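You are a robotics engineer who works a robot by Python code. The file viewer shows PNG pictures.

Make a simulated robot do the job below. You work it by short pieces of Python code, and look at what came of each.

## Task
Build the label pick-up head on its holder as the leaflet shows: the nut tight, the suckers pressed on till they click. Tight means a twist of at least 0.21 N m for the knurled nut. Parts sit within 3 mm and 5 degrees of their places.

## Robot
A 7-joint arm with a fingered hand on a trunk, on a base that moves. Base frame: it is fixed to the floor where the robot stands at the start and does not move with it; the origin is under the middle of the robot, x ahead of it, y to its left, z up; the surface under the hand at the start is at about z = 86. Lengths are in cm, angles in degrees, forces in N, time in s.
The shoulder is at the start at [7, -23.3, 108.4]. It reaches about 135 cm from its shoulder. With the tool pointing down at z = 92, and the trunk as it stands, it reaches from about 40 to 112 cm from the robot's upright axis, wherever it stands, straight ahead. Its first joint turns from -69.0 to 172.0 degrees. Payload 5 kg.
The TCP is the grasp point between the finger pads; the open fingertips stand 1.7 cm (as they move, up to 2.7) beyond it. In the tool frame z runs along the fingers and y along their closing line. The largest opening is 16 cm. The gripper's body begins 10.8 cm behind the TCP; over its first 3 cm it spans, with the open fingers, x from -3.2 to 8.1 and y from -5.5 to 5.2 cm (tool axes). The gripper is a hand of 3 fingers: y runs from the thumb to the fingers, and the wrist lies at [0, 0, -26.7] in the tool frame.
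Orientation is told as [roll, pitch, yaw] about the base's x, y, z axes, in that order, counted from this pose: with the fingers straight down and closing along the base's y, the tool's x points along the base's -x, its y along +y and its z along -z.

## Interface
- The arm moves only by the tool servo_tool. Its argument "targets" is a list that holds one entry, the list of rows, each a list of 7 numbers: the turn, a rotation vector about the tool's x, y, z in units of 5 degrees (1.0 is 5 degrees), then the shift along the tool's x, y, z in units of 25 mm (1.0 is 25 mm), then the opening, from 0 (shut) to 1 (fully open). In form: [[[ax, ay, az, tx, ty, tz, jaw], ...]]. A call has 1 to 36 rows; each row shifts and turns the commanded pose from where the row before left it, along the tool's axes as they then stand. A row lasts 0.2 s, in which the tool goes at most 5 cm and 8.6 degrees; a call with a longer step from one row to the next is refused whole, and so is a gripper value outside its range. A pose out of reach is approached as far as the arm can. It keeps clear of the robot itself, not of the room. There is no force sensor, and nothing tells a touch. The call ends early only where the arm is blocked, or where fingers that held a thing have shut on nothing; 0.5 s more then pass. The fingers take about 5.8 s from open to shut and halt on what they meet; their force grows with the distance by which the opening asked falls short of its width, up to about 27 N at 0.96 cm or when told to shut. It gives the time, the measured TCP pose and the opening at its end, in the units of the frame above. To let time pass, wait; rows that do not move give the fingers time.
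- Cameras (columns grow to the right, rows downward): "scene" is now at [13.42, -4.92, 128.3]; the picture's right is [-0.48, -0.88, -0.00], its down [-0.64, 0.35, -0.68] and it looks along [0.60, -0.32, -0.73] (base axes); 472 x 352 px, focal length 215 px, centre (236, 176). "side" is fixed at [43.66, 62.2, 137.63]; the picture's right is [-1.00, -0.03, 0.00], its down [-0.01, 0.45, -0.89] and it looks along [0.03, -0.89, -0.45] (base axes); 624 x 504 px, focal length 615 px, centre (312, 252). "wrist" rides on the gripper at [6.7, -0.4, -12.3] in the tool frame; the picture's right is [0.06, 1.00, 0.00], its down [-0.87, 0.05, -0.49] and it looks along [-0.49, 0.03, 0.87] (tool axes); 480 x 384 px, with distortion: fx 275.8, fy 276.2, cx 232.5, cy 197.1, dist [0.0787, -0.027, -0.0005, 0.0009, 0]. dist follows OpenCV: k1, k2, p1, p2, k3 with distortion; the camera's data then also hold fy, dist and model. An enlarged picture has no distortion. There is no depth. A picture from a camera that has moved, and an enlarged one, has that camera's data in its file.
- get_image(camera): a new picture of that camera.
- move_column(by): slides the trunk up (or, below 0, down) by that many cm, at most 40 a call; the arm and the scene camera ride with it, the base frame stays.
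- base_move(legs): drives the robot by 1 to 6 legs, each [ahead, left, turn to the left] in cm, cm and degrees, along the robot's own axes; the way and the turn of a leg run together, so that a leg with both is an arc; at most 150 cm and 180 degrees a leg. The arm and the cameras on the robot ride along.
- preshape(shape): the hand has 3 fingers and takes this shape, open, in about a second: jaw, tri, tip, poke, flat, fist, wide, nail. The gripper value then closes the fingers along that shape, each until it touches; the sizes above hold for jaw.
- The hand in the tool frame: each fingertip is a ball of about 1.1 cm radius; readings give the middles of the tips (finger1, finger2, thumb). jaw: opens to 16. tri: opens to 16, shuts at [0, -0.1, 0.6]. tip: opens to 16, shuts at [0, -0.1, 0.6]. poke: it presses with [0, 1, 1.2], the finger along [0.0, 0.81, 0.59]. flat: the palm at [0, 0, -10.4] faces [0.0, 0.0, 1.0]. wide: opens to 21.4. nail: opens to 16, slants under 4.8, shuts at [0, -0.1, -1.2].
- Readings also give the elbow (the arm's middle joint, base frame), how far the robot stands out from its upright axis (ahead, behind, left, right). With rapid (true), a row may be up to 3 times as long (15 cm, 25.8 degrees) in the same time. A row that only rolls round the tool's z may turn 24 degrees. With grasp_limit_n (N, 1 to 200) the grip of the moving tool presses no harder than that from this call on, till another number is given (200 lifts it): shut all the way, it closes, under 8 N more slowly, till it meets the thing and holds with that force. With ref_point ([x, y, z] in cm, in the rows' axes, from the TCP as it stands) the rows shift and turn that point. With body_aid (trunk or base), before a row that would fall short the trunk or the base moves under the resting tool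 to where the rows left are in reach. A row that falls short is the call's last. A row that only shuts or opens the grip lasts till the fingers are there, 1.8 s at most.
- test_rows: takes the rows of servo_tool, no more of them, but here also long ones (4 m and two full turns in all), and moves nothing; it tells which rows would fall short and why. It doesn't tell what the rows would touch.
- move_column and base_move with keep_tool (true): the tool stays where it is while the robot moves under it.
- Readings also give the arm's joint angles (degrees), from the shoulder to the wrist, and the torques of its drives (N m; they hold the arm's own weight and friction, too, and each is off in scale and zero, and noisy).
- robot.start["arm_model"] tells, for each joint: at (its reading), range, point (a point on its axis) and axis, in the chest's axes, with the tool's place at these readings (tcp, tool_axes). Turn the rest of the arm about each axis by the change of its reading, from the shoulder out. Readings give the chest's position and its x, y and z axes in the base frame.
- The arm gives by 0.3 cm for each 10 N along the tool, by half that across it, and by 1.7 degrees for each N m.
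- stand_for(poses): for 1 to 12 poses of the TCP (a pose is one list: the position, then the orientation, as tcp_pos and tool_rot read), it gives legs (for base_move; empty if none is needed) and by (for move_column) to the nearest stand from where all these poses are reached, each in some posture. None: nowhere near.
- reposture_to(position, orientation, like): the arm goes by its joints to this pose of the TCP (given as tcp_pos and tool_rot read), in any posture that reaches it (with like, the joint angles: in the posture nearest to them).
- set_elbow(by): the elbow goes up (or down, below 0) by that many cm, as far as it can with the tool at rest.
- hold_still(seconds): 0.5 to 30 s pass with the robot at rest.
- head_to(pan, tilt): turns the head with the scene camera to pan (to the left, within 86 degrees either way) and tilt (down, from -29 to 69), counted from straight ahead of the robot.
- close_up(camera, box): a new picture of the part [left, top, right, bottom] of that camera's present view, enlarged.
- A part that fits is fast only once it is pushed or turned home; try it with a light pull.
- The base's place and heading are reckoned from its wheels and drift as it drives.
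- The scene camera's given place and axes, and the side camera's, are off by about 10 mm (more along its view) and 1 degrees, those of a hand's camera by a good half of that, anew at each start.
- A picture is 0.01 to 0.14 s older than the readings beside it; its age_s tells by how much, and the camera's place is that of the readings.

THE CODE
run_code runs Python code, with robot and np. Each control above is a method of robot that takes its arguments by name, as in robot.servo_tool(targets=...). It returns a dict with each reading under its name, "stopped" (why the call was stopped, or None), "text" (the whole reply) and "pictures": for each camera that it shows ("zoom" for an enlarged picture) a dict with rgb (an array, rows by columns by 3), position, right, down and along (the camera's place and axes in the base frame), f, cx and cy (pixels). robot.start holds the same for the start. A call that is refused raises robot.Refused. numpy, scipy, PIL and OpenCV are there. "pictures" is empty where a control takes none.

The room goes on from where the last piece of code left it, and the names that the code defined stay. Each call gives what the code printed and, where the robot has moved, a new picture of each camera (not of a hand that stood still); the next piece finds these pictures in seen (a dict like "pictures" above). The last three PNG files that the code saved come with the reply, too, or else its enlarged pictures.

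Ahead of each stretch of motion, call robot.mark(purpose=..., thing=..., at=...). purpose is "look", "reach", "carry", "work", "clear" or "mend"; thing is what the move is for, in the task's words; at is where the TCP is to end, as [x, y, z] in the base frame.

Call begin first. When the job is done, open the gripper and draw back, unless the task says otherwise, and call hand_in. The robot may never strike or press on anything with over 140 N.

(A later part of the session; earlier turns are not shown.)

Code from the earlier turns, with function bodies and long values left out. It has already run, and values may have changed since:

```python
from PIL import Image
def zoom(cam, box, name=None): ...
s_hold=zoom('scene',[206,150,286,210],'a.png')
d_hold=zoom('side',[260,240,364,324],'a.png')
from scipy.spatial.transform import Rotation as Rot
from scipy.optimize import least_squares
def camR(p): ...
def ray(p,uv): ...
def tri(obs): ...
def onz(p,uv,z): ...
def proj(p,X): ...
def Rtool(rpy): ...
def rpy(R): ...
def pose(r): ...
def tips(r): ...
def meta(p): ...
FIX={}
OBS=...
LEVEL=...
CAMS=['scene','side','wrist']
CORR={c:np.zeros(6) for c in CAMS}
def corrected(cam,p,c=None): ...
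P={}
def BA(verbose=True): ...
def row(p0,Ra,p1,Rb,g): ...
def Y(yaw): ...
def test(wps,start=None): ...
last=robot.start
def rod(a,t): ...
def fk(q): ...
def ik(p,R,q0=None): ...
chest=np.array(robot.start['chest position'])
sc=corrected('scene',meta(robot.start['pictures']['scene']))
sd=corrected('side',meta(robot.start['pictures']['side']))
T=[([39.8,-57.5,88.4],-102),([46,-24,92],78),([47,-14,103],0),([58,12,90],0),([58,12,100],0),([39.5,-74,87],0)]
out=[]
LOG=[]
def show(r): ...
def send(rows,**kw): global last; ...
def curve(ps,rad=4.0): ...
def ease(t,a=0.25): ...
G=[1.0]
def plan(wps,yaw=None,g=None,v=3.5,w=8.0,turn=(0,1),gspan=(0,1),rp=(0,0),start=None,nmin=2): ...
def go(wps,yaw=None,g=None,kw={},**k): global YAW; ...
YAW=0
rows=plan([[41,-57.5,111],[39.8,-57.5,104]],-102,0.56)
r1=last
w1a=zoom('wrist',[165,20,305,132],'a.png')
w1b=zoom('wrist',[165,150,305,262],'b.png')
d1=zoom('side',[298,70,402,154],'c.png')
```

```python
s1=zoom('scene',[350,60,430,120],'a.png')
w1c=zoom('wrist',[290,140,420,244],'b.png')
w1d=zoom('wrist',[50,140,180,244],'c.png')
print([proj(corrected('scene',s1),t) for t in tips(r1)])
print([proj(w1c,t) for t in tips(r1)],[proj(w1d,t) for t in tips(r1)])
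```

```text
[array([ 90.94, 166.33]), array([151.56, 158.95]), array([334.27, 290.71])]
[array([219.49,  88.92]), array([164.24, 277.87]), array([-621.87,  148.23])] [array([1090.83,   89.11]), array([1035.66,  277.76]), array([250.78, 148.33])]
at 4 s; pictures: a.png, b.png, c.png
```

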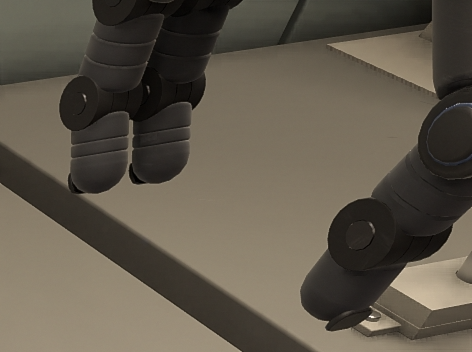

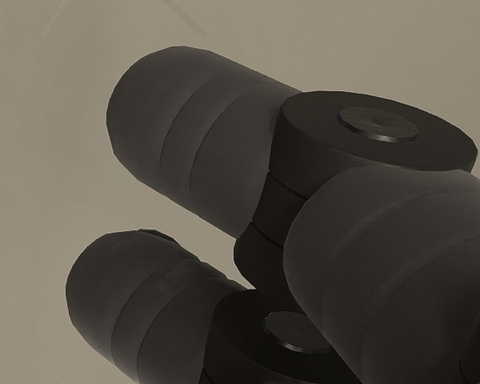

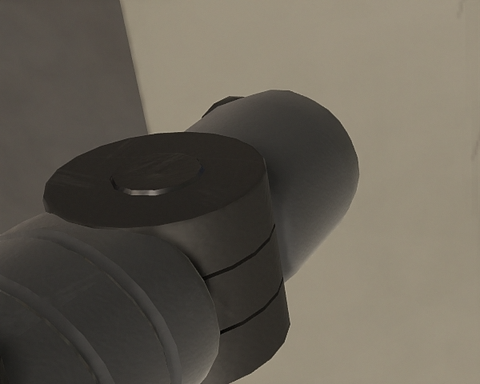

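```python
def add(cam,p,d,s=1.5):
    for k,uv in d.items(): OBS.append((cam,meta(p),k,uv,s))
def ball(p,edge):
    D=np.array([[(u-p['cx'])/p['f'],(v-p['cy'])/p['f'],1] for u,v in edge]);D/=np.linalg.norm(D,axis=1)[:,None]
    a=np.linalg.lstsq(D,np.ones(len(D)),rcond=None)[0];c=1/np.linalg.norm(a);a*=c
    return (p['cx']+p['f']*a[0]/a[2],p['cy']+p['f']*a[1]/a[2]),np.sqrt(1-c*c)
b1=ball(w1c,[(106,120),(113,88),(135,62),(160,48),(178,46),(115,155),(130,172)])
b2=ball(w1c,[(66,285),(73,262),(100,236),(125,231),(70,315),(80,330)])
b3=ball(w1d,[(359,165),(350,135),(325,107),(298,92),(278,90),(352,197),(258,93)])
print(b1,b2,b3)
add('wrist',w1a,{'hole_c':(232,321),'hole_s':(238.5,211),'p2':(185.5,118.5)})
add('wrist',w1b,{'p3':(170.5,127.5),'p4':(254,251),'nut':(289.5,302.5),'pl_nr':(134,206)})
t1=tips(r1)
for n,t in zip(['f1_1','f2_1','th_1'],t1): FIX[n]=(t,0.1)
add('wrist',w1c,{'f1_1':b1[0],'f2_1':b2[0]},4);add('wrist',w1d,{'th_1':b3[0]},4)
add('side',d1,{'f1_1':(130,375),'th_1':(471,387)},3)
add('scene',s1,{'f1_1':(98,165),'f2_1':(161,156),'th_1':(331,290)},3)
BA()
for n in P: print(n,P[n], P[n]-FIX[n][0] if n in FIX else '')
```

```text
((np.float64(180.6097485781188), np.float64(117.90884826756538)), np.float64(0.06540465855050419)) ((np.float64(128.66118579693), np.float64(291.83899907611004)), np.float64(0.05666735526744554)) ((np.float64(279.1729166143433), np.float64(166.77971767296407)), np.float64(0.06917735016513797))
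cost 18.92443527695047 {'scene': array([ 0.76, -1.47,  0.09, -0.53,  0.06,  0.53]), 'side': array([-0.01,  0.52, -0.27, -0.4 , -0.04, -0.04]), 'wrist': array([-0.76, -0.6 , -0.27,  0.29, -0.44, -0.91])}
base_fl [ 51.58 -18.5   87.1 ] 
base_nl [ 42.92 -16.61  87.12] 
base_nr [ 40.41 -28.19  87.1 ] 
dowel [ 45.38 -26.33  92.23] 
f1_0 [ 75.24 -49.14 115.45] [-0.02  0.01  0.06]
f2_0 [ 78.23 -49.12 115.45] [0.03 0.   0.03]
hb_fl [ 48.99 -19.77  91.06] 
hb_fr [ 47.2  -27.94  91.05] 
hb_nl [ 44.79 -18.91  91.08] 
hb_nr [ 43.06 -27.03  91.07] 
hbolt_l [ 47.58 -16.38  87.  ] 
hole_c [ 39.78 -56.9   88.71] 
hole_s [ 40.41 -53.96  88.72] 
nut [ 39.48 -73.26  87.95] 
p1 [ 43.06 -47.89  93.8 ] 
p2 [ 39.67 -51.23  93.8 ] 
p3 [ 37.31 -62.03  93.8 ] 
p4 [ 38.99 -66.5   93.8 ] 
pl_fl [ 44.9  -46.16  88.71] 
pl_nl [ 39.47 -44.98  88.72] 
pl_nr [ 34.59 -67.54  88.71] 
s1 [53.1  13.35 89.79] 
s2 [52.72  8.44 89.79] 
s3 [52.09  3.99 89.79] 
s4 [50.15 -1.24 89.78] 
sp1 [57.85 12.35 90.61] 
sp2 [56.79  7.46 90.61] 
sp3 [55.76  2.58 90.61] 
sp4 [54.69 -2.31 90.61] 
stud [ 46.05 -23.42  93.72] 
tbolt_l [55.95 17.61 86.98] 
th_0 [ 76.73 -67.3  115.56] [ 0.01  0.03 -0.02]
tr_fl [61.47 15.14 86.95] 
tr_fr [56.83 -6.27 86.95] 
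tr_nl [49.84 17.67 86.95] 
tr_nr [45.19 -3.75 86.94] 
f1_1 [ 45.41 -57.01 103.67] [-0.05 -0.03 -0.03]
f2_1 [ 44.74 -60.01 103.62] [-0.1  -0.01  0.04]
th_1 [ 34.22 -56.09 103.64] [ 0.13 -0.01 -0.07]
at 4 s; pictures: none, as the robot has not moved
```

```python
r2=go([[39.78,-56.9,88.9]],-102,0.45,v=3.0)
```

```text
7 rows
t 6.2 stopped None tcp [39.68, -56.98, 88.67] rot [0.1, -0.1, -101.7] gap 7.17 
 tips [[1.55, 4.63, 0.59], [-1.54, 4.65, 0.57], [0.0, -4.84, 0.61]] 
 q [17.7, 125.5, -20.1, 136.2, -65.2, 23.0, 141.2] tau [11.84, 26.21, 5.73, -5.87, 0.76, -0.32, 0.43] 
 chest [0.13, -0.66, 108.28] base [0.06, 0.18, 0.2]
at 6 s; pictures: scene, wrist, side
```

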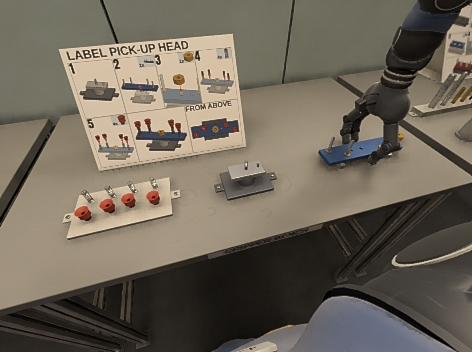

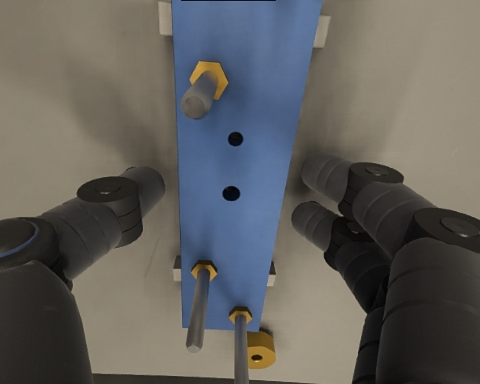

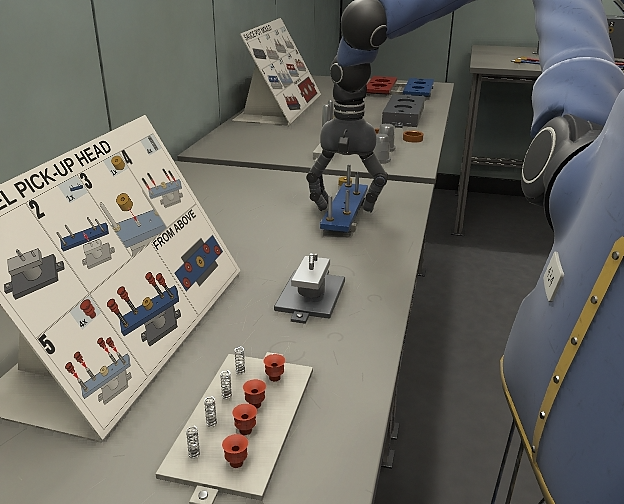

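```python
w2a=zoom('wrist',[140,70,320,214],'a.png')
w2b=zoom('wrist',[150,250,310,378],'b.png')
d2=zoom('side',[295,150,399,234],'c.png')
for n in ['hole_c','hole_s','p2']: print(n,proj(corrected('wrist',w2a),P[n]))
for n in ['p3','nut','pl_nr']: print(n,proj(corrected('wrist',w2b),P[n]))
print([proj(corrected('side',d2),t) for t in tips(r2)])
```

```text
hole_c [241.41 334.81]
hole_s [251.99 190.94]
p2 [142.48 113.65]
p3 [130.28 300.67]
nut [316.15 325.03]
pl_nr [ 97.   238.36]
[array([166.26, 336.56]), array([184.32, 303.16]), array([443.33, 346.92])]
at 6 s; pictures: a.png, b.png, c.png
```

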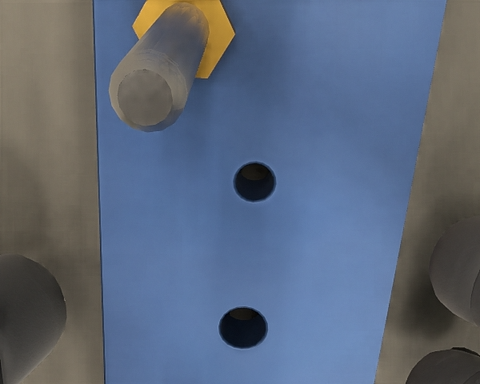

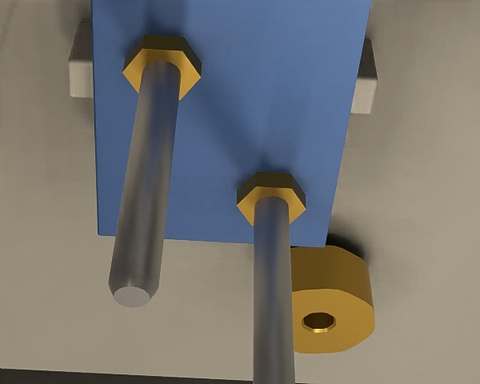

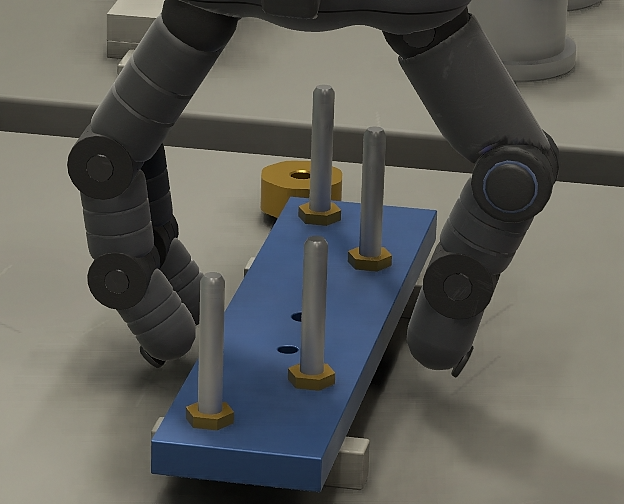

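```python
add('wrist',w2a,{'hole_c':(243.5,327.5),'hole_s':(254.5,181.5),'p2':(145,98)})
add('wrist',w2b,{'p3':(131,296),'nut':(318.5,323),'pl_nr':(98,235),'pl_fr':(326,247)})
add('wrist',w1b,{'pl_fr':(291,215)});add('side',d2,{'pl_fr':(289,197)})
t2=tips(r2)
for n,t in zip(['f1_2','f2_2','th_2'],t2): FIX[n]=(t,0.1)
add('side',d2,{'f1_2':(166,330),'th_2':(439,339)},3)
VIEW={}
def BA(verbose=True):
    names=sorted({o[2] for o in OBS})
    names=[n for n in names if n in FIX or sum(o[2]==n for o in OBS)>1]
    for n in names:
        if n not in P:
            P[n]=FIX[n][0].copy() if n in FIX else tri([(corrected(o[0],o[1]),o[3]) for o in OBS if o[2]==n])[0]
    idx={n:i for i,n in enumerate(names)}
    ob=[o for o in OBS if o[2] in idx]
    key=lambda o: tuple(o[1]['position']) if (o[0]=='wrist' and o[2] not in FIX) else None
    views=[None]+sorted({key(o) for o in ob}-{None});vi=np.array([views.index(key(o)) for o in ob]);nv=len(views)-1
    nc=len(CAMS);o1=6*nc;o2=o1+6*nv
    ci=np.array([CAMS.index(o[0]) for o in ob]);pi=np.array([idx[o[2]] for o in ob])
    Rn=np.array([camR(o[1]) for o in ob]);pn=np.array([o[1]['position'] for o in ob])
    f=np.array([[o[1]['f'],o[1].get('fy',o[1]['f'])] for o in ob]);cc=np.array([[o[1]['cx'],o[1]['cy']] for o in ob]);uv=np.array([o[3] for o in ob],float);sg=np.array([o[4] for o in ob],float)
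    def rp(x):
        C=x[:o1].reshape(-1,6);V=np.vstack([np.zeros(6),x[o1:o2].reshape(-1,6)]);X=x[o2:].reshape(-1,3)
        dR=Rot.from_rotvec(np.radians(C[:,:3])).as_matrix();vR=Rot.from_rotvec(np.radians(V[:,:3])).as_matrix()
        v=np.einsum('nji,nj->ni',Rn,X[pi]-pn)-V[vi,3:]
        v=np.einsum('nji,nj->ni',vR[vi],v)-C[ci,3:]
        v=np.einsum('nji,nj->ni',dR[ci],v)
        return cc+f*v[:,:2]/v[:,2:]-uv
    def res(x):
        C=x[:o1].reshape(-1,6);X=x[o2:].reshape(-1,3)
        r=[(rp(x)/sg[:,None]).ravel(),(x[o1:o2].reshape(-1,6)/np.array([.15,.15,.15,.06,.06,.06])).ravel()]
        r.append((C/np.array([[.6,.6,.6,.6,.6,.8] if c=='wrist' else [1,1,1,1,1,1.5] for c in CAMS])).ravel())
        for n,(v,s) in FIX.items():
            if n in idx: r.append((X[idx[n]]-v)/s)
        for g in LEVEL:
            z=np.array([X[idx[n],2] for n in g if n in idx]);r.append((z-z.mean())/0.03)
        return np.concatenate(r)
    x0=np.concatenate([CORR[c] for c in CAMS]+[np.zeros(6*nv)]+[P[n] for n in names])
    s=least_squares(res,x0,loss='soft_l1',f_scale=2)
    for i,c in enumerate(CAMS): CORR[c]=s.x[6*i:6*i+6]
    for n in names: P[n]=s.x[o2+3*idx[n]:o2+3+3*idx[n]]
    e=rp(s.x)
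    if verbose:
        print('cost',s.cost,CORR,'\n',s.x[o1:o2].reshape(-1,6))
        for o,ee in zip(ob,e):
            if np.linalg.norm(ee)>2*o[4]: print('  res',o[0],o[2],ee)
LEVEL[3].append('pl_fr')
BA()
p,R=pose(r2)
for n in P:
    if n[:2] in('pl','ho','p1','p2','p3','p4','nu','f1','f2','th','st','do'): print(n,P[n],'tool',R.T@(P[n]-p), P[n]-FIX[n][0] if n in FIX else '')
```

```text
cost 22.03162752774824 {'scene': array([ 0.83, -1.53,  0.17, -0.59,  0.21,  0.44]), 'side': array([-0.07,  0.53, -0.2 , -0.42, -0.05, -0.41]), 'wrist': array([-0.35, -0.53, -0.13,  0.23, -0.36, -0.88])} 
 [[-0.02 -0.05 -0.03 -0.02  0.01 -0.  ]
 [-0.07 -0.07  0.01 -0.03  0.03  0.02]]
dowel [ 45.38 -26.21  92.17] tool [31.28 -0.66 -3.55] 
f1_0 [ 75.26 -49.13 115.45] tool [ 14.85  33.3  -26.75] [-0.    0.02  0.07]
f2_0 [ 78.26 -49.12 115.46] tool [ 15.48  36.23 -26.75] [0.06 0.01 0.04]
hole_c [ 39.74 -56.8   88.62] tool [0.19 0.02 0.05] 
hole_s [ 40.38 -53.85  88.63] tool [3.21 0.05 0.04] 
nut [ 39.42 -73.1   87.87] tool [-15.83   3.02   0.83] 
p1 [ 43.03 -47.8   93.73] tool [ 9.66  1.43 -5.07] 
p2 [ 39.62 -51.16  93.73] tool [ 5.68 -1.23 -5.07] 
p3 [ 37.24 -61.94  93.73] tool [-5.36 -1.37 -5.06] 
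p4 [ 38.94 -66.41  93.72] tool [-9.39  1.19 -5.04] 
pl_fl [ 44.89 -46.08  88.62] tool [11.73  2.89  0.04] 
pl_nl [ 39.44 -44.89  88.63] tool [11.79 -2.69  0.01] 
pl_nr [ 34.54 -67.4   88.62] tool [-11.25  -2.92   0.06] 
stud [ 46.05 -23.3   93.66] tool [34.26 -0.59 -5.05] 
th_0 [ 76.74 -67.3  115.56] tool [ -2.63  38.43 -26.82] [ 0.02  0.03 -0.02]
f1_1 [ 45.38 -57.01 103.63] tool [  1.1    5.61 -14.95] [-0.08 -0.03 -0.07]
f2_1 [ 44.7  -59.99 103.59] tool [ -1.96   5.55 -14.9 ] [-0.13  0.   -0.  ]
th_1 [ 34.18 -56.07 103.58] tool [ -0.25  -5.55 -14.92] [ 0.09  0.01 -0.13]
f1_2 [ 44.52 -56.42  88.14] tool [1.53 4.63 0.54] [-0.01 -0.02  0.05]
pl_fr [ 40.02 -68.62  88.62] tool [-11.33   2.69   0.07] 
th_2 [ 34.99 -56.03  88.12] tool [-0.02 -4.79  0.55] [ 0.05 -0.03  0.06]
at 6 s; pictures: none, as the robot has not moved
```

```python
def grip(g,n=1,**kw):
    r=send([[0,0,0,0,0,0,g]]*n,**kw);G[0]=g;show(r);return r
r3=grip(0.27)
print(r3['text'])
w3a=zoom('wrist',[140,70,320,214],'a.png')
d3=zoom('side',[295,150,399,234],'c.png')
```

```text
t 7.5 stopped None tcp [39.71, -56.98, 88.66] rot [0.2, -0.1, -101.8] gap 5.09 
 tips [[1.5, 3.56, 0.55], [-1.53, 3.61, 0.6], [0.04, -3.7, 0.44]] 
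 q [17.7, 125.5, -20.1, 136.2, -65.2, 22.9, 141.3] tau [11.75, 26.39, 7.23, -5.66, 1.21, -0.2, 0.27] 
 chest [0.11, -0.65, 108.28] base [0.06, 0.18, 0.2]
t: 7.5
tcp_pos: [39.71, -56.98, 88.66]
tool_rot: [0.2, -0.1, -101.8]
finger_gap: 5.09
shape: jaw
fingertips: [[1.5, 3.56, 0.55], [-1.53, 3.61, 0.6], [0.04, -3.7, 0.44]]
joint angles: [17.7, 125.5, -20.1, 136.2, -65.2, 22.9, 141.3]
joint torques: [11.75, 26.39, 7.23, -5.66, 1.21, -0.2, 0.27]
elbow: [0.98, -69.85, 139.31]
joints allow a turn about the tool's z of: [30.0, -310.0]
trunk travel left (down, up): [-47.4, 46.6]
robot x, y, heading: [0.06, 0.18, 0.2]
stands out: [48.2, 28.0, 28.0, 80.6]
chest position: [0.11, -0.65, 108.28]
chest axes: [[1.0, -0.0001, -0.0012], [0.0001, 1.0, 0.0056], [0.0012, -0.0056, 1.0]]
head pan, tilt: [-28.5, 46.8]
at 7 s; pictures: scene, wrist, side, a.png, c.png
```

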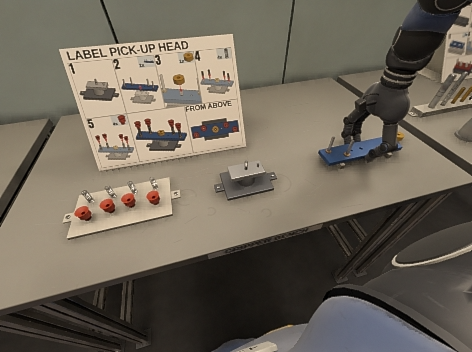

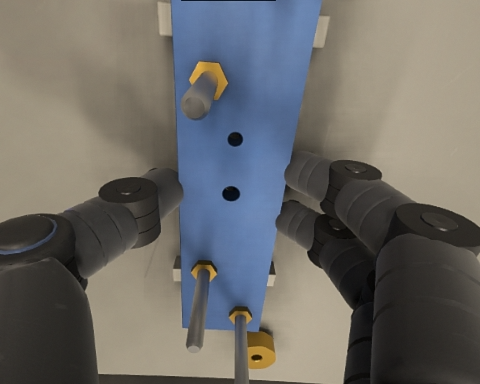

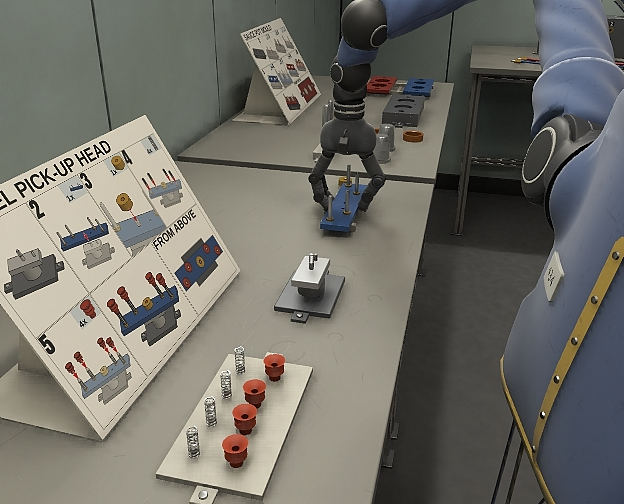

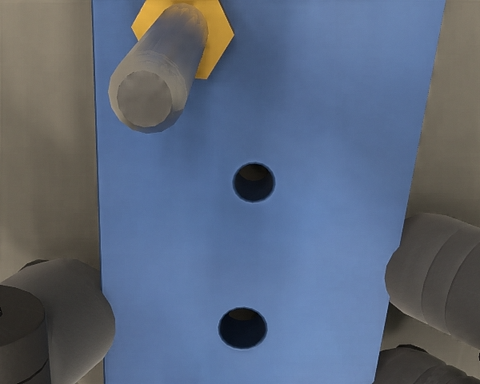

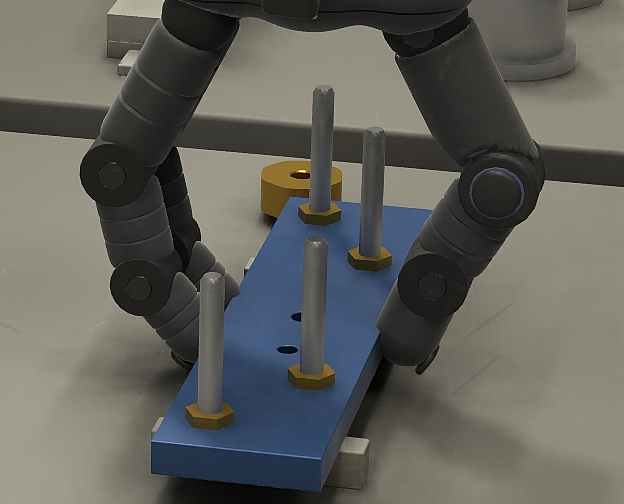

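```python
T=[([46,-23.3,92],78),([47,-13.7,102],0),([58,12.4,90],0),([58,12.4,97],0),([53,13.4,95],0),([39.4,-73.1,87.5],0)]
out=[]
for bx in (-6,-10,-14):
  for by in (18,22,26,30):
    for h in (16,20,24):
        Rb=Rot.from_euler('z',h,degrees=True).as_matrix();ms=[];j7=[]
        for p,y in T:
            pc=Rb.T@(np.array(p)-chest-[bx,by,0])
            q,m=ik(pc,Rb.T@Y(y),np.array([-20,130,10,110,-65,30,50-y]));ms.append(m[:6].min());j7.append(q[6])
        out.append((round(float(min(ms)),1),bx,by,h,np.round(ms),np.round(j7)))
out.sort(key=lambda a:-a[0])
for o in out[:20]: print(o)
```

```text
(13.5, -10, 30, 16, array([18., 14., 16., 13., 14., 24.]), array([-38.,  50.,  80.,  78.,  85., -10.]))
(13.5, -14, 22, 24, array([15., 14., 16., 14., 15., 19.]), array([-29.,  58.,  85.,  83.,  89.,  -7.]))
(13.2, -14, 30, 20, array([17., 13., 17., 14., 16., 25.]), array([-39.,  48.,  77.,  75.,  81.,  -9.]))
(13.0, -14, 26, 20, array([18., 14., 15., 13., 15., 22.]), array([-34.,  54.,  81.,  79.,  85.,  -8.]))
(12.8, -10, 26, 20, array([14., 13., 16., 14., 13., 20.]), array([-33.,  55.,  85.,  83.,  89., -10.]))
(12.7, -14, 26, 24, array([16., 13., 17., 15., 16., 21.]), array([-35.,  52.,  81.,  79.,  86.,  -9.]))
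(12.3, -10, 30, 20, array([16., 12., 17., 15., 12., 23.]), array([-39.,  49.,  81.,  79.,  85., -11.]))
(12.3, -14, 30, 16, array([18., 14., 14., 12., 14., 25.]), array([-38.,  49.,  77.,  74.,  81.,  -8.]))
(11.9, -10, 26, 16, array([15., 14., 14., 12., 13., 22.]), array([-32.,  56.,  84.,  82.,  89.,  -8.]))
(11.9, -14, 18, 24, array([13., 13., 14., 12., 13., 17.]), array([-24.,  64.,  88.,  86.,  93.,  -4.]))
(11.9, -14, 30, 24, array([15., 12., 19., 16., 16., 24.]), array([-40.,  47.,  77.,  75.,  82., -10.]))
(11.5, -10, 22, 20, array([12., 12., 14., 12., 14., 18.]), array([-28.,  61.,  88.,  86.,  93.,  -7.]))
(11.4, -14, 22, 20, array([16., 14., 13., 11., 13., 20.]), array([-28.,  59.,  84.,  82.,  89.,  -5.]))
(11.0, -10, 26, 24, array([14., 12., 16., 16., 11., 19.]), array([-35.,  53.,  85.,  83.,  90., -11.]))
(10.7, -14, 26, 16, array([19., 15., 13., 11., 12., 23.]), array([-32.,  54.,  80.,  78.,  85.,  -6.]))
(10.5, -10, 22, 24, array([11., 11., 17., 14., 12., 16.]), array([-29.,  60.,  89.,  87.,  94.,  -9.]))
(10.5, -10, 30, 24, array([14., 11., 15., 17., 11., 21.]), array([-41.,  47.,  81.,  79.,  85., -12.]))
(9.9, -10, 22, 16, array([12., 13., 11., 10., 11., 20.]), array([-26.,  62.,  87.,  85.,  92.,  -6.]))
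(9.7, -6, 26, 16, array([11., 10., 14., 13., 10., 20.]), array([-32.,  57.,  88.,  86.,  93., -10.]))
(9.4, -14, 18, 20, array([14., 15., 11.,  9., 11., 19.]), array([-23.,  65.,  87.,  85.,  92.,  -2.]))
at 7 s; pictures: none, as the robot has not moved
```

```python
robot.mark(purpose='carry',thing='blue plate',at=[46.05,-23.3,92.2])
r4=go([[39.71,-56.98,98],[37.6,-64,100]],57,None,turn=(0.2,1),w=8.4)
r=robot.head_to(pan=86,tilt=60)
print(r['text'])
```

```text
28 rows
t 13.5 stopped None tcp [37.65, -63.77, 100.13] rot [0.4, 0.1, 57.0] gap 5.07 
 tips [[1.5, 3.56, 0.55], [-1.53, 3.61, 0.6], [0.04, -3.71, 0.52]] 
 q [24.2, 134.5, -22.7, 127.0, -70.0, 35.9, -32.1] tau [7.44, 25.74, 7.97, -9.39, 0.6, -0.21, 0.35] 
 chest [0.24, -0.62, 108.21] base [0.06, 0.18, 0.2]
t: 15.8
tcp_pos: [37.67, -63.74, 100.14]
tool_rot: [0.3, 0.2, 56.8]
finger_gap: 5.07
shape: jaw
fingertips: [[1.5, 3.56, 0.55], [-1.53, 3.61, 0.6], [0.04, -3.71, 0.52]]
joint angles: [24.1, 134.5, -22.6, 127.0, -70.0, 35.9, -32.0]
joint torques: [8.55, 25.89, 7.68, -9.54, 0.62, -0.22, 0.4]
elbow: [-5.52, -64.47, 144.94]
trunk travel left (down, up): [-47.4, 46.6]
robot x, y, heading: [0.06, 0.18, 0.2]
stands out: [45.7, 28.0, 28.0, 74.6]
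chest position: [0.24, -0.61, 108.21]
chest axes: [[1.0, 0.0, -0.0012], [0.0, 1.0, 0.0058], [0.0012, -0.0058, 1.0]]
head pan, tilt: [85.9, 60.0]
at 16 s; pictures: scene, wrist, side
```

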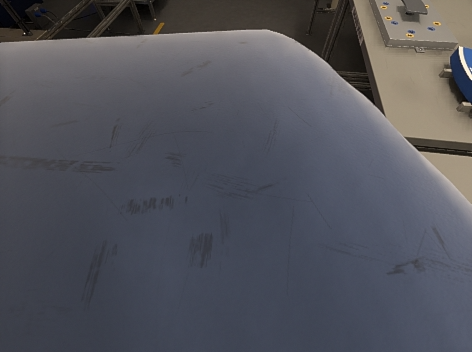

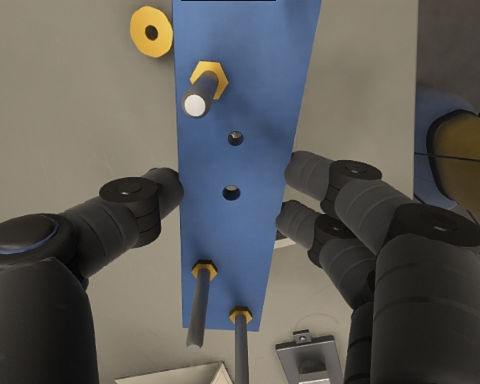

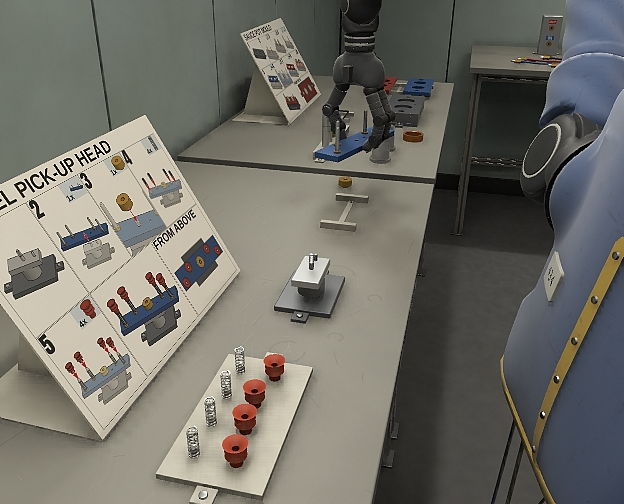

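```python
r4=r;last=r
w4a=zoom('wrist',[110,0,230,96],'a.png')
w4b=zoom('wrist',[265,314,352,384],'b.png')
d4=zoom('side',[298,90,402,174],'c.png')
print(proj(corrected('wrist',w4a),P['nut']))
for n in ['base_nr','hb_nr','hb_fr']: print(n,proj(corrected('wrist',w4b),P[n]))
p,R=pose(r2);PT={n:R.T@(P[n]-p) for n in ['p1','p2','p3','p4','pl_fl','pl_nl','pl_nr','pl_fr','hole_c','hole_s']}
p,R=pose(r4)
for n in PT: print(n,proj(corrected('side',d4),p+R@PT[n]))
```

```text
[175.49 142.7 ]
base_nr [387.91 158.25]
hb_nr [352.65 359.75]
hb_fr [187.91 385.29]
p1 [526.79 103.74]
p2 [407.66 115.7 ]
p3 [238.02 182.37]
p4 [237.84 221.8 ]
pl_fl [580.89 235.68]
pl_nl [450.26 211.31]
pl_nr [100.22 365.76]
pl_fr [241.57 397.13]
hole_c [353.73 297.8 ]
hole_s [397.91 277.34]
at 16 s; pictures: a.png, b.png, c.png
```

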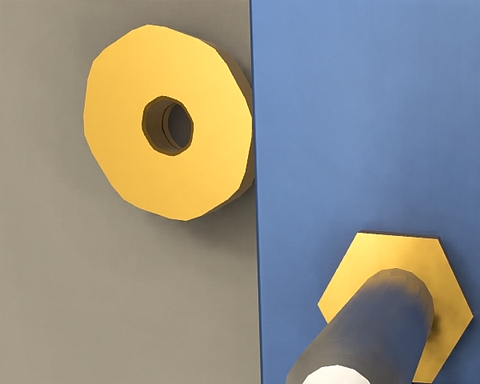

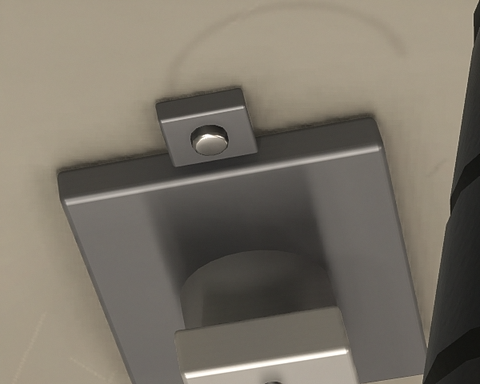

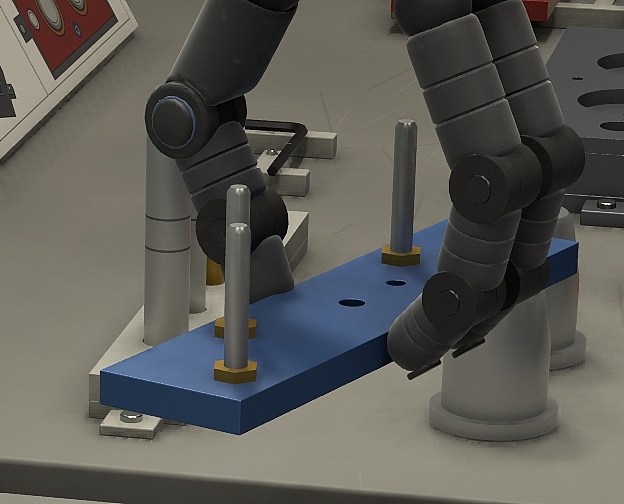

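```python
from scipy.sparse import lil_matrix
ST={}   # state -> (p,R,epoch)
def state(k,r,ep): ST[k]=(*pose(r),ep)
state(0,robot.start,0);state(1,r1,0);state(2,r2,0);state(4,r4,0)
OB=[];PR={}
wpos={tuple(w1a['position']):1,tuple(w2a['position']):2}
for cam,p,n,uv,s in OBS:
    if n in FIX:
        k=int(n[-1]);rr={0:robot.start,1:r1,2:r2}[k]
        PR['T:'+n]=(np.array(rr['fingertips'][['f1','f2','th'].index(n[:2])]),0.06);OB.append((cam,p,'T:'+n,uv,s,k))
    else: OB.append((cam,p,n,uv,s,wpos[tuple(p['position'])] if cam=='wrist' else 0))
def add(cam,p,k,d,s=1.5):
    for n,uv in d.items(): OB.append((cam,meta(p),n,uv,s,k))
Q={n:v.copy() for n,v in P.items() if n not in FIX}
for n,v in PR.items(): Q[n]=v[0].copy()
for n,v in PT.items(): Q['T:'+n]=v.copy()
SAME=[('T:'+n,n,2,0.03) for n in PT]  # tool point = world point at state
DRIFT=np.zeros(6);DS={}
def rv(a): return Rot.from_rotvec(np.radians(a)).as_matrix()
def BA(verbose=True):
    global DRIFT
    names=sorted({o[2] for o in OB}|{s[0] for s in SAME}|{s[1] for s in SAME});idx={n:i for i,n in enumerate(names)}
    sk=sorted(ST);ns=len(sk);si=np.array([sk.index(o[5]) for o in OB])
    Sp=np.array([ST[k][0] for k in sk]);SR=np.array([ST[k][1] for k in sk]);ep=np.array([ST[k][2] for k in sk])
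    ci=np.array([CAMS.index(o[0]) for o in OB]);pi=np.array([idx[o[2]] for o in OB]);isT=np.array([o[2][:2]=='T:' for o in OB])
    Rn=np.array([camR(o[1]) for o in OB]);pn=np.array([o[1]['position'] for o in OB])
    f=np.array([o[1]['f'] for o in OB])[:,None];cc=np.array([[o[1]['cx'],o[1]['cy']] for o in OB]);uv=np.array([o[3] for o in OB],float);sg=np.array([o[4] for o in OB],float)
    o1=24;o2=o1+9*ns;piv=np.array([46,-23,90.])
    mv=lambda R,v:np.einsum('nij,nj->ni',R,v);tv=lambda R,v:np.einsum('nji,nj->ni',R,v)
    X0=np.array([Q[n] for n in names])
    def parts(x):
        C=x[:18].reshape(3,6);D=x[18:24];V=x[o1:o2].reshape(-1,9);X=x[o2:].reshape(-1,3)
        DR=np.array([np.eye(3),rv(D[:3])])[ep];Dt=np.array([np.zeros(3),D[3:]+piv-rv(D[:3])@piv])[ep]
        VR=rv(V[:,:3]);Tp=mv(DR,Sp+V[:,3:6])+Dt;TR=DR@VR@SR
        return C,D,V,X,DR,Dt,VR,Tp,TR
    def rp(x):
        C,D,V,X,DR,Dt,VR,Tp,TR=parts(x)
        W=np.where(isT[:,None],mv(TR[si],X[pi])+Tp[si],X[pi])
        Wr=tv(DR[si],W-Dt[si]);Ww=mv(SR[si],tv(TR[si],W-Tp[si]))+Sp[si]
        W=np.where((ci==1)[:,None],W,np.where((ci==0)[:,None],Wr,Ww))
        v=tv(Rn,W-pn)
        v=np.where((ci==0)[:,None],tv(rv(V[:,6:9])[si],v),v)
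        v=tv(rv(C[:,:3])[ci],v-C[ci,3:])
        return cc+f*v[:,:2]/v[:,2:]-uv
    def res(x):
        C,D,V,X,DR,Dt,VR,Tp,TR=parts(x)
        r=[(rp(x)/sg[:,None]).ravel(),(V/np.array([.15,.15,.15,.06,.06,.06,.08,.08,.08])).ravel(),D/np.array([.05,.05,1.5,1.5,1.5,.1]),((X-X0)/20).ravel()]
        r.append((C/np.array([[.6,.6,.6,.6,.6,.8] if c=='wrist' else [1,1,1,1,1,1.5] for c in CAMS])).ravel())
        for n,(v,s) in PR.items():
            if n in idx: r.append((X[idx[n]]-v)/s)
        for a,b,k,s in SAME:
            j=sk.index(k);r.append((TR[j]@X[idx[a]]+Tp[j]-X[idx[b]])/s)
        for g in LEVEL:
            z=np.array([X[idx[n],2] for n in g if n in idx]);r.append((z-z.mean())/0.03)
        return np.concatenate(r)
    x0=np.concatenate([CORR[c] for c in CAMS]+[DRIFT]+[DS.get(k,np.zeros(9)) for k in sk]+[X0.ravel()])
    s=least_squares(res,x0,loss='soft_l1',f_scale=2,max_nfev=25)
    for i,c in enumerate(CAMS): CORR[c]=s.x[6*i:6*i+6]
    DRIFT=s.x[18:24]
    for j,k in enumerate(sk): DS[k]=s.x[o1+9*j:o1+9*j+9]
    for n in names: Q[n]=s.x[o2+3*idx[n]:o2+3+3*idx[n]]
    e=rp(s.x)
    if verbose:
        print('cost',s.cost,CORR,'\ndrift',DRIFT)
        for k in sk: print(k,DS[k])
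        for o,ee in zip(OB,e):
            if np.linalg.norm(ee)>2*o[4]: print('  res',o[0],o[2],o[5],ee)
add('wrist',w4a,4,{'nut':(167.5,125)},2)
add('wrist',w4b,4,{'base_nr':(383,148),'hb_nr':(349,351),'hb_fr':(181,374),'hbolt_r':(210,143),'base_fr':(62,202)},3)
add('scene',s_hold,0,{'hbolt_r':(393,147)});add('side',d_hold,0,{'base_fr':(207,183)},2)
Q['hbolt_r']=np.array([44.5,-30.3,87]);Q['base_fr']=np.array([49,-30,87.]);LEVEL[1].append('base_fr');LEVEL[-1].append('hbolt_r')
add('side',d4,4,{'T:p2':(406,121.5),'T:p3':(238,187),'T:p4':(238,226),'T:pl_nr':(100,370),'T:pl_fr':(240,402),'T:pl_fl':(578,242),'T:hole_c':(352,302.5),'T:hole_s':(396,283)})
BA()
for n in Q: print(n,Q[n])
```

```text
cost 30.047548899918937 {'scene': array([ 0.79, -1.54,  0.07, -0.51,  0.25,  0.36]), 'side': array([ 0.  ,  0.47, -0.21, -0.28,  0.11, -0.53]), 'wrist': array([-0.57, -0.39, -0.2 ,  0.17, -0.38, -0.84])} 
drift [ 0. -0. -0. -0.  0. -0.]
0 [ 0.05 -0.   -0.01  0.03  0.02  0.04  0.02 -0.02  0.  ]
1 [-0.07  0.03 -0.02 -0.03  0.02 -0.02 -0.02  0.01 -0.  ]
2 [ 0.09 -0.01 -0.09 -0.02 -0.07  0.04 -0.   -0.   -0.  ]
4 [ 0.06 -0.02  0.05  0.02  0.03 -0.06 -0.    0.    0.  ]
base_fl [ 51.57 -18.42  86.95]
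base_nl [ 42.87 -16.52  86.96]
base_nr [ 40.35 -28.14  86.95]
dowel [ 45.34 -26.26  92.12]
hb_fl [ 48.96 -19.68  90.94]
hb_fr [ 47.18 -27.9   90.92]
hb_nl [ 44.74 -18.81  90.95]
hb_nr [ 43.   -26.95  90.95]
hbolt_l [ 47.55 -16.29  86.85]
hole_c [ 39.73 -56.91  88.6 ]
hole_s [ 40.37 -53.95  88.6 ]
nut [ 39.45 -73.26  87.86]
p1 [ 43.01 -47.86  93.72]
p2 [ 39.6  -51.24  93.71]
p3 [ 37.24 -62.04  93.73]
p4 [ 38.94 -66.5   93.72]
pl_fl [ 44.86 -46.17  88.59]
pl_nl [ 39.41 -44.96  88.61]
pl_nr [ 34.53 -67.54  88.6 ]
s1 [53.08 13.6  89.65]
s2 [52.7   8.66 89.65]
s3 [52.07  4.18 89.64]
s4 [50.13 -1.07 89.64]
sp1 [57.86 12.6  90.48]
sp2 [56.79  7.67 90.48]
sp3 [55.76  2.77 90.48]
sp4 [54.68 -2.15 90.47]
stud [ 46.01 -23.35  93.61]
tbolt_l [55.95 17.88 86.82]
tr_fl [61.5 15.4 86.8]
tr_fr [56.84 -6.12 86.8 ]
tr_nl [49.81 17.94 86.8 ]
tr_nr [45.14 -3.6  86.79]
pl_fr [ 40.02 -68.78  88.6 ]
T:f1_0 [1.42 9.   0.73]
T:f2_0 [-1.54  9.02  0.7 ]
T:th_0 [-0.02 -9.17  0.53]
T:f1_1 [1.54 5.47 0.53]
T:f2_1 [-1.53  5.48  0.6 ]
T:th_1 [ 0.05 -5.68  0.53]
T:f1_2 [1.54 4.63 0.57]
T:th_2 [-0.01 -4.81  0.59]
T:p1 [ 9.68  1.41 -5.01]
T:p2 [ 5.68 -1.24 -5.  ]
T:p3 [-5.38 -1.34 -5.02]
T:p4 [-9.4   1.24 -5.  ]
T:pl_fl [11.71  2.86  0.13]
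T:pl_nl [11.78 -2.71  0.1 ]
T:pl_nr [-11.31  -2.87   0.1 ]
T:pl_fr [-11.41   2.75   0.12]
T:hole_c [0.15 0.04 0.11]
T:hole_s [3.17 0.06 0.11]
hbolt_r [ 44.48 -30.4   86.84]
base_fr [ 49.04 -30.09  86.94]
at 16 s; pictures: none, as the robot has not moved
```

```python
robot.mark(purpose='carry',thing='blue plate',at=[46.05,-23.3,92.2])
robot.head_to(pan=-58,tilt=36)
r5=robot.base_move(legs=[[-7.65,24.94,21]]);last=r5;show(r5);YAW=r5['tool_rot'][2]
```

```text
t 20.8 stopped None tcp [46.62, -23.27, 100.22] rot [0.3, 0.2, 78.1] gap 5.06 
 tips [[1.5, 3.56, 0.55], [-1.53, 3.61, 0.6], [0.04, -3.71, 0.52]] 
 q [24.1, 134.6, -22.6, 126.9, -70.0, 35.9, -32.1] tau [7.18, 24.74, 7.6, -9.85, 0.61, -0.26, 0.36] 
 chest [-11.39, 22.24, 108.22] base [-11.57, 22.53, 21.5]
at 21 s; pictures: scene, wrist, side
```

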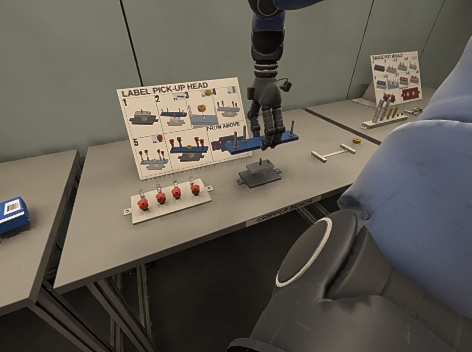

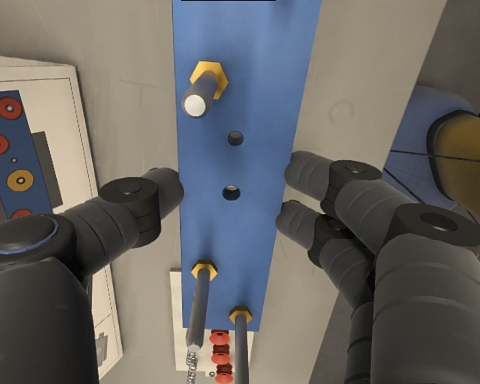

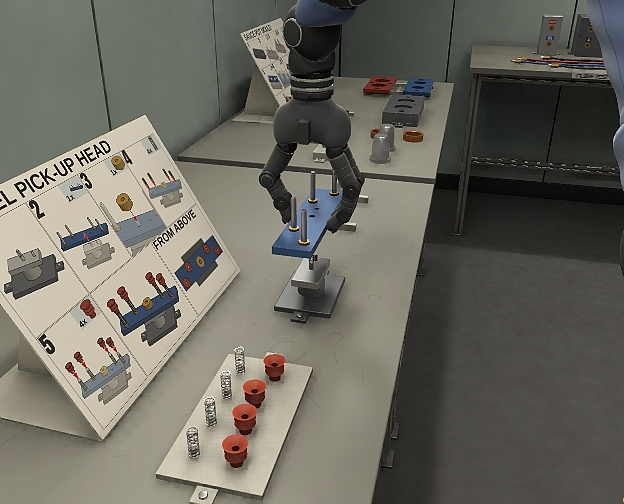

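```python
state(5,r5,1)
def big(p,name,s=2):
    Image.fromarray(p['rgb']).resize((p['rgb'].shape[1]*s,p['rgb'].shape[0]*s),Image.BICUBIC).save(name)
s5a=zoom('scene',[208,116,302,186],'a.png')
s5b=zoom('scene',[222,140,301,199],'b.png')
d5=zoom('side',[250,163,385,272],'c.png')
def W(k,n):
    p,R,ep=ST[k];return p+R@Q[n] if n[:2]=='T:' else Q[n]
for n in ['T:'+a for a in PT]+['stud']: print(n,proj(corrected('scene',s5a),W(5,n)),proj(corrected('side',d5),W(5,n)))
```

```text
T:p1 [429.53  19.99] [370.81   7.66]
T:p2 [349.28  17.  ] [270.13  39.41]
T:p3 [185.98  47.81] [181.31 157.58]
T:p4 [140.45  76.91] [230.02 216.26]
T:pl_fl [459.57 100.93] [419.36 127.93]
T:pl_nl [408.53  68.54] [270.75 113.28]
T:pl_nr [ 86.07 137.3 ] [ 81.61 386.29]
T:pl_fr [120.74 178.48] [264.29 408.5 ]
T:hole_c [276.72 119.03] [268.3  244.67]
T:hole_s [319.24 109.69] [290.01 209.91]
stud [276.04 213.97] [283.35 421.16]
at 21 s; pictures: a.png, b.png, c.png
```

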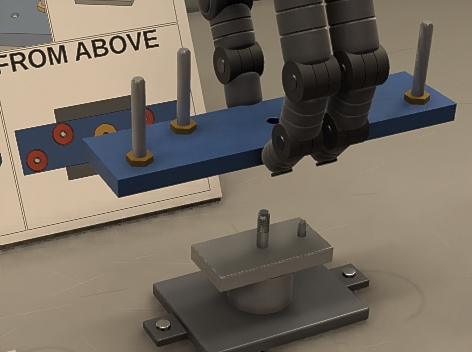

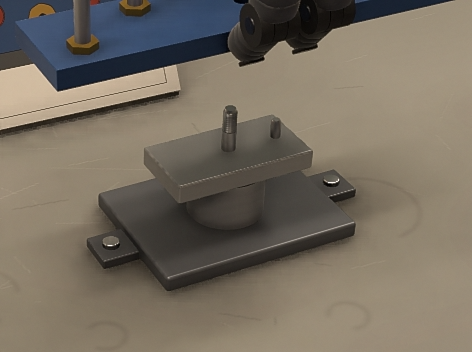

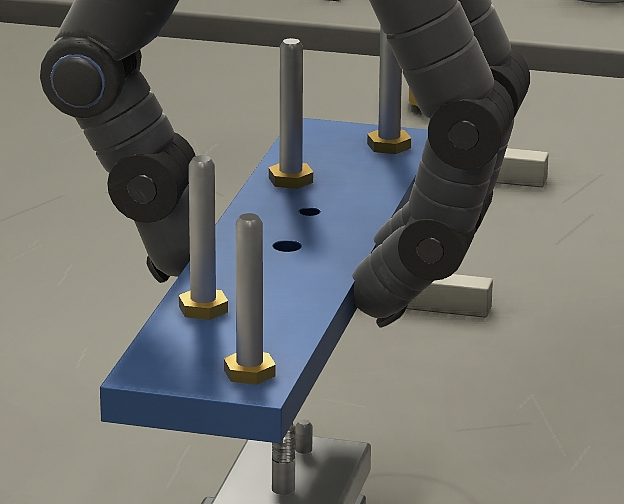

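```python
w5a=zoom('wrist',[140,70,320,214],'a.png')
w5b=zoom('wrist',[160,296,270,384],'b.png')
s5c=zoom('scene',[120,165,218,238],'c.png')
```

```text
at 21 s; pictures: a.png, b.png, c.png
```

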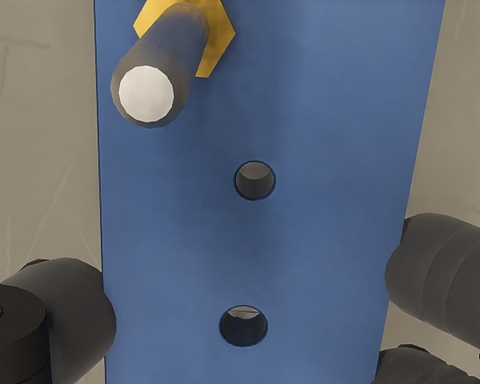

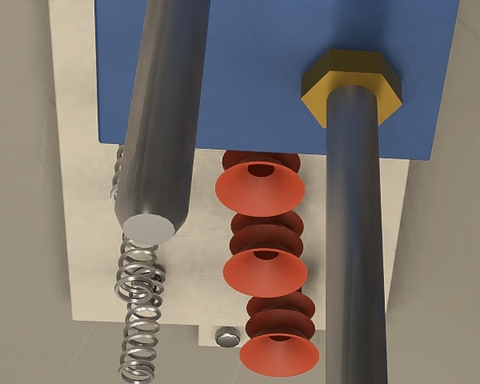

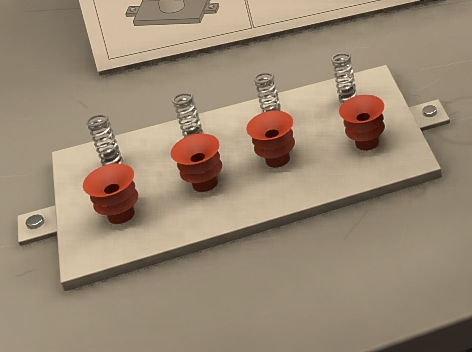

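```python
add('scene',s5a,5,{'T:p1':(427,23),'T:p3':(184,50),'T:p4':(138,79),'T:pl_fl':(456,103.5),'T:pl_nl':(405,71),'T:pl_nr':(83,139),'T:pl_fr':(118,180.5)})
add('scene',s5b,5,{'stud':(230.5,108),'dowel':(276,118.5),'hb_fl':(144,148),'hb_nl':(178,189),'hb_nr':(312,150),'hbolt_l':(110.5,241),'hbolt_r':(331,179),'base_fl':(98,194),'base_nl':(166,279),'base_nr':(355,223)})
add('side',d5,5,{'T:p2':(291,41),'T:p3':(202,158),'T:p4':(249,217),'T:pl_nr':(101,387),'T:pl_fr':(281,409),'T:hole_c':(287,246),'T:hole_s':(309.5,211.5)})
add('wrist',w5a,5,{'T:p2':(146,93),'T:hole_s':(254.5,180),'T:hole_c':(243.5,325.5)})
add('wrist',w5b,5,{'T:p3':(150,230),'T:pl_nr':(100,143),'T:pl_fr':(430,160),'s3':(260,188.5),'s2':(265,273.5),'s1':(279,355.5),'tbolt_l':(227.5,339),'tr_fl':(72,320)},2)
add('scene',s5c,5,{'s1':(108.5,180),'s2':(195,149.5),'s3':(269.5,125),'s4':(362,108.5),'sp1':(98,121),'sp2':(183,99.5),'sp3':(264,78.5),'sp4':(341,58.5),'tbolt_l':(34.5,220.5),'tr_fl':(52,152),'tr_nl':(61,283),'tr_nr':(442,170),'tr_fr':(387,65)})
SAME=[(a,b,k,0.05) for a,b,k,s in SAME]
BA()
piv=np.array([46,-23,90.])
def RB(X): return rv(DRIFT[:3]).T@(np.array(X)-piv-DRIFT[3:])+piv   # world -> robot's reckoned frame
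def WB(X): return rv(DRIFT[:3])@(np.array(X)-piv)+piv+DRIFT[3:]
for n in Q:
    if n[:2]!='T:': print(n,RB(Q[n]))
    else: print(n,Q[n])
def cam(c,p):
    q=corrected(c,meta(p))
    if c=='side':
        q['position']=RB(q['position'])
        for a in ('right','down','along'): q[a]=rv(DRIFT[:3]).T@q[a]
    return q
```

```text
cost 42.53414768730588 {'scene': array([ 0.76, -1.32,  0.15, -0.69,  0.13,  0.49]), 'side': array([-0.03,  0.56, -0.16, -0.49, -0.01, -0.42]), 'wrist': array([-0.74, -0.46, -0.16,  0.19, -0.43, -0.83])} 
drift [ 0.02 -0.   -0.7  -0.56 -0.31 -0.06]
0 [ 0.05 -0.   -0.02  0.01  0.01  0.04  0.01 -0.06  0.  ]
1 [-0.04  0.01 -0.02 -0.02  0.03 -0.01 -0.03 -0.02 -0.  ]
2 [ 0.15 -0.02 -0.1  -0.02 -0.08  0.05 -0.   -0.   -0.  ]
4 [ 0.02  0.02  0.03  0.03 -0.01 -0.05 -0.   -0.    0.  ]
5 [ 0.16 -0.07  0.01  0.    0.03 -0.03  0.02  0.07  0.  ]
base_fl [ 52.14 -18.07  87.06]
base_nl [ 43.43 -16.24  87.07]
base_nr [ 41.04 -27.89  87.06]
dowel [ 45.99 -25.96  92.22]
hb_fl [ 49.54 -19.36  91.04]
hb_fr [ 47.85 -27.57  91.03]
hb_nl [ 45.32 -18.49  91.06]
hb_nr [ 43.67 -26.66  91.06]
hbolt_l [ 48.1  -16.    86.93]
hole_c [ 40.71 -56.68  88.66]
hole_s [ 41.31 -53.71  88.67]
nut [ 40.6  -73.04  87.95]
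p1 [ 43.9  -47.6   93.79]
p2 [ 40.52 -50.99  93.79]
p3 [ 38.27 -61.84  93.8 ]
p4 [ 40.02 -66.29  93.79]
pl_fl [ 45.72 -45.91  88.65]
pl_nl [ 40.27 -44.75  88.67]
pl_nr [ 35.63 -67.4   88.67]
s1 [53.32 13.89 89.73]
s2 [52.99  8.95 89.73]
s3 [52.4   4.47 89.72]
s4 [50.51 -0.8  89.72]
sp1 [58.1  12.92 90.55]
sp2 [57.08  8.02 90.55]
sp3 [56.1   3.12 90.55]
sp4 [55.08 -1.79 90.55]
stud [ 46.63 -23.04  93.71]
tbolt_l [56.14 18.15 86.86]
tr_fl [61.74 15.75 86.89]
tr_fr [57.28 -5.79 86.88]
tr_nl [50.01 18.18 86.88]
tr_nr [45.55 -3.35 86.87]
pl_fr [ 41.13 -68.56  88.67]
T:f1_0 [1.43 9.   0.73]
T:f2_0 [-1.53  9.02  0.7 ]
T:th_0 [-0.01 -9.17  0.54]
T:f1_1 [1.54 5.47 0.53]
T:f2_1 [-1.53  5.47  0.6 ]
T:th_1 [ 0.05 -5.68  0.54]
T:f1_2 [1.54 4.63 0.57]
T:th_2 [-0.01 -4.81  0.59]
T:p1 [ 9.68  1.44 -4.98]
T:p2 [ 5.65 -1.21 -4.99]
T:p3 [-5.38 -1.3  -5.01]
T:p4 [-9.41  1.25 -4.99]
T:pl_fl [11.67  2.89  0.16]
T:pl_nl [11.76 -2.68  0.12]
T:pl_nr [-11.35  -2.83   0.11]
T:pl_fr [-11.44   2.75   0.13]
T:hole_c [0.14 0.05 0.12]
T:hole_s [3.14 0.07 0.12]
hbolt_r [ 45.19 -30.12  86.92]
base_fr [ 49.73 -29.74  87.05]
at 21 s; pictures: none, as the robot has not moved
```

```python
r6=go([[46.71,-22.92,95.5]],78.75,None,v=1.5)
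state(6,r6,1)
s6=zoom('scene',[208,126,302,196],'a.png')
d6=zoom('side',[250,185,385,294],'b.png')
w6=zoom('wrist',[150,60,330,204],'c.png')
def W(k,n):
    p,R,ep=ST[k];return p+R@Q[n] if n[:2]=='T:' else RB(Q[n])
for n in ['T:'+a for a in PT]+['stud','dowel','hb_nl','hbolt_l','hbolt_r']: print(n,proj(cam('scene',s6),W(6,n)),proj(cam('side',d6),W(6,n)))
for n in ['base_fl','base_nl','base_nr','base_fr']: print(n,proj(cam('wrist',w6),W(6,n)))
```

```text
5 rows
t 22.1 stopped None tcp [46.68, -23.04, 95.5] rot [-0.2, -0.1, 78.8] gap 5.06 
 tips [[1.5, 3.56, 0.55], [-1.53, 3.61, 0.6], [0.04, -3.71, 0.52]] 
 q [24.6, 131.2, -25.6, 129.3, -68.2, 30.6, -30.2] tau [7.63, 26.39, 8.25, -8.31, 0.6, -0.27, 0.38] 
 chest [-11.22, 22.1, 108.28] base [-11.55, 22.49, 21.5]
T:p1 [414.09  44.03] [385.59  36.07]
T:p2 [336.61  40.04] [287.38  69.88]
T:p3 [180.61  73.78] [203.7  197.53]
T:p4 [137.34 106.02] [251.57 261.57]
T:pl_fl [442.19 119.28] [430.8  150.26]
T:pl_nl [393.15  83.63] [285.32 133.15]
T:pl_nr [ 83.19 157.64] [105.37 424.3 ]
T:pl_fr [117.87 202.21] [282.96 448.85]
T:hole_c [266.94 138.05] [284.47 273.9 ]
T:hole_s [307.49 128.07] [305.2  236.97]
stud [264.04 161.08] [283.43 319.52]
dowel [302.56 170.53] [304.39 319.65]
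hb_nl [221.31 228.04] [317.3  454.94]
hbolt_l [163.75 273.61] [229.04 599.68]
hbolt_r [348.77 221.09] [328.01 395.97]
base_fl [ 78.9 377.1]
base_nl [341.57 394.16]
base_nr [409.41   7.9 ]
base_fr [ 64.54 -20.25]
at 22 s; pictures: scene, wrist, side, a.png, b.png, c.png
```

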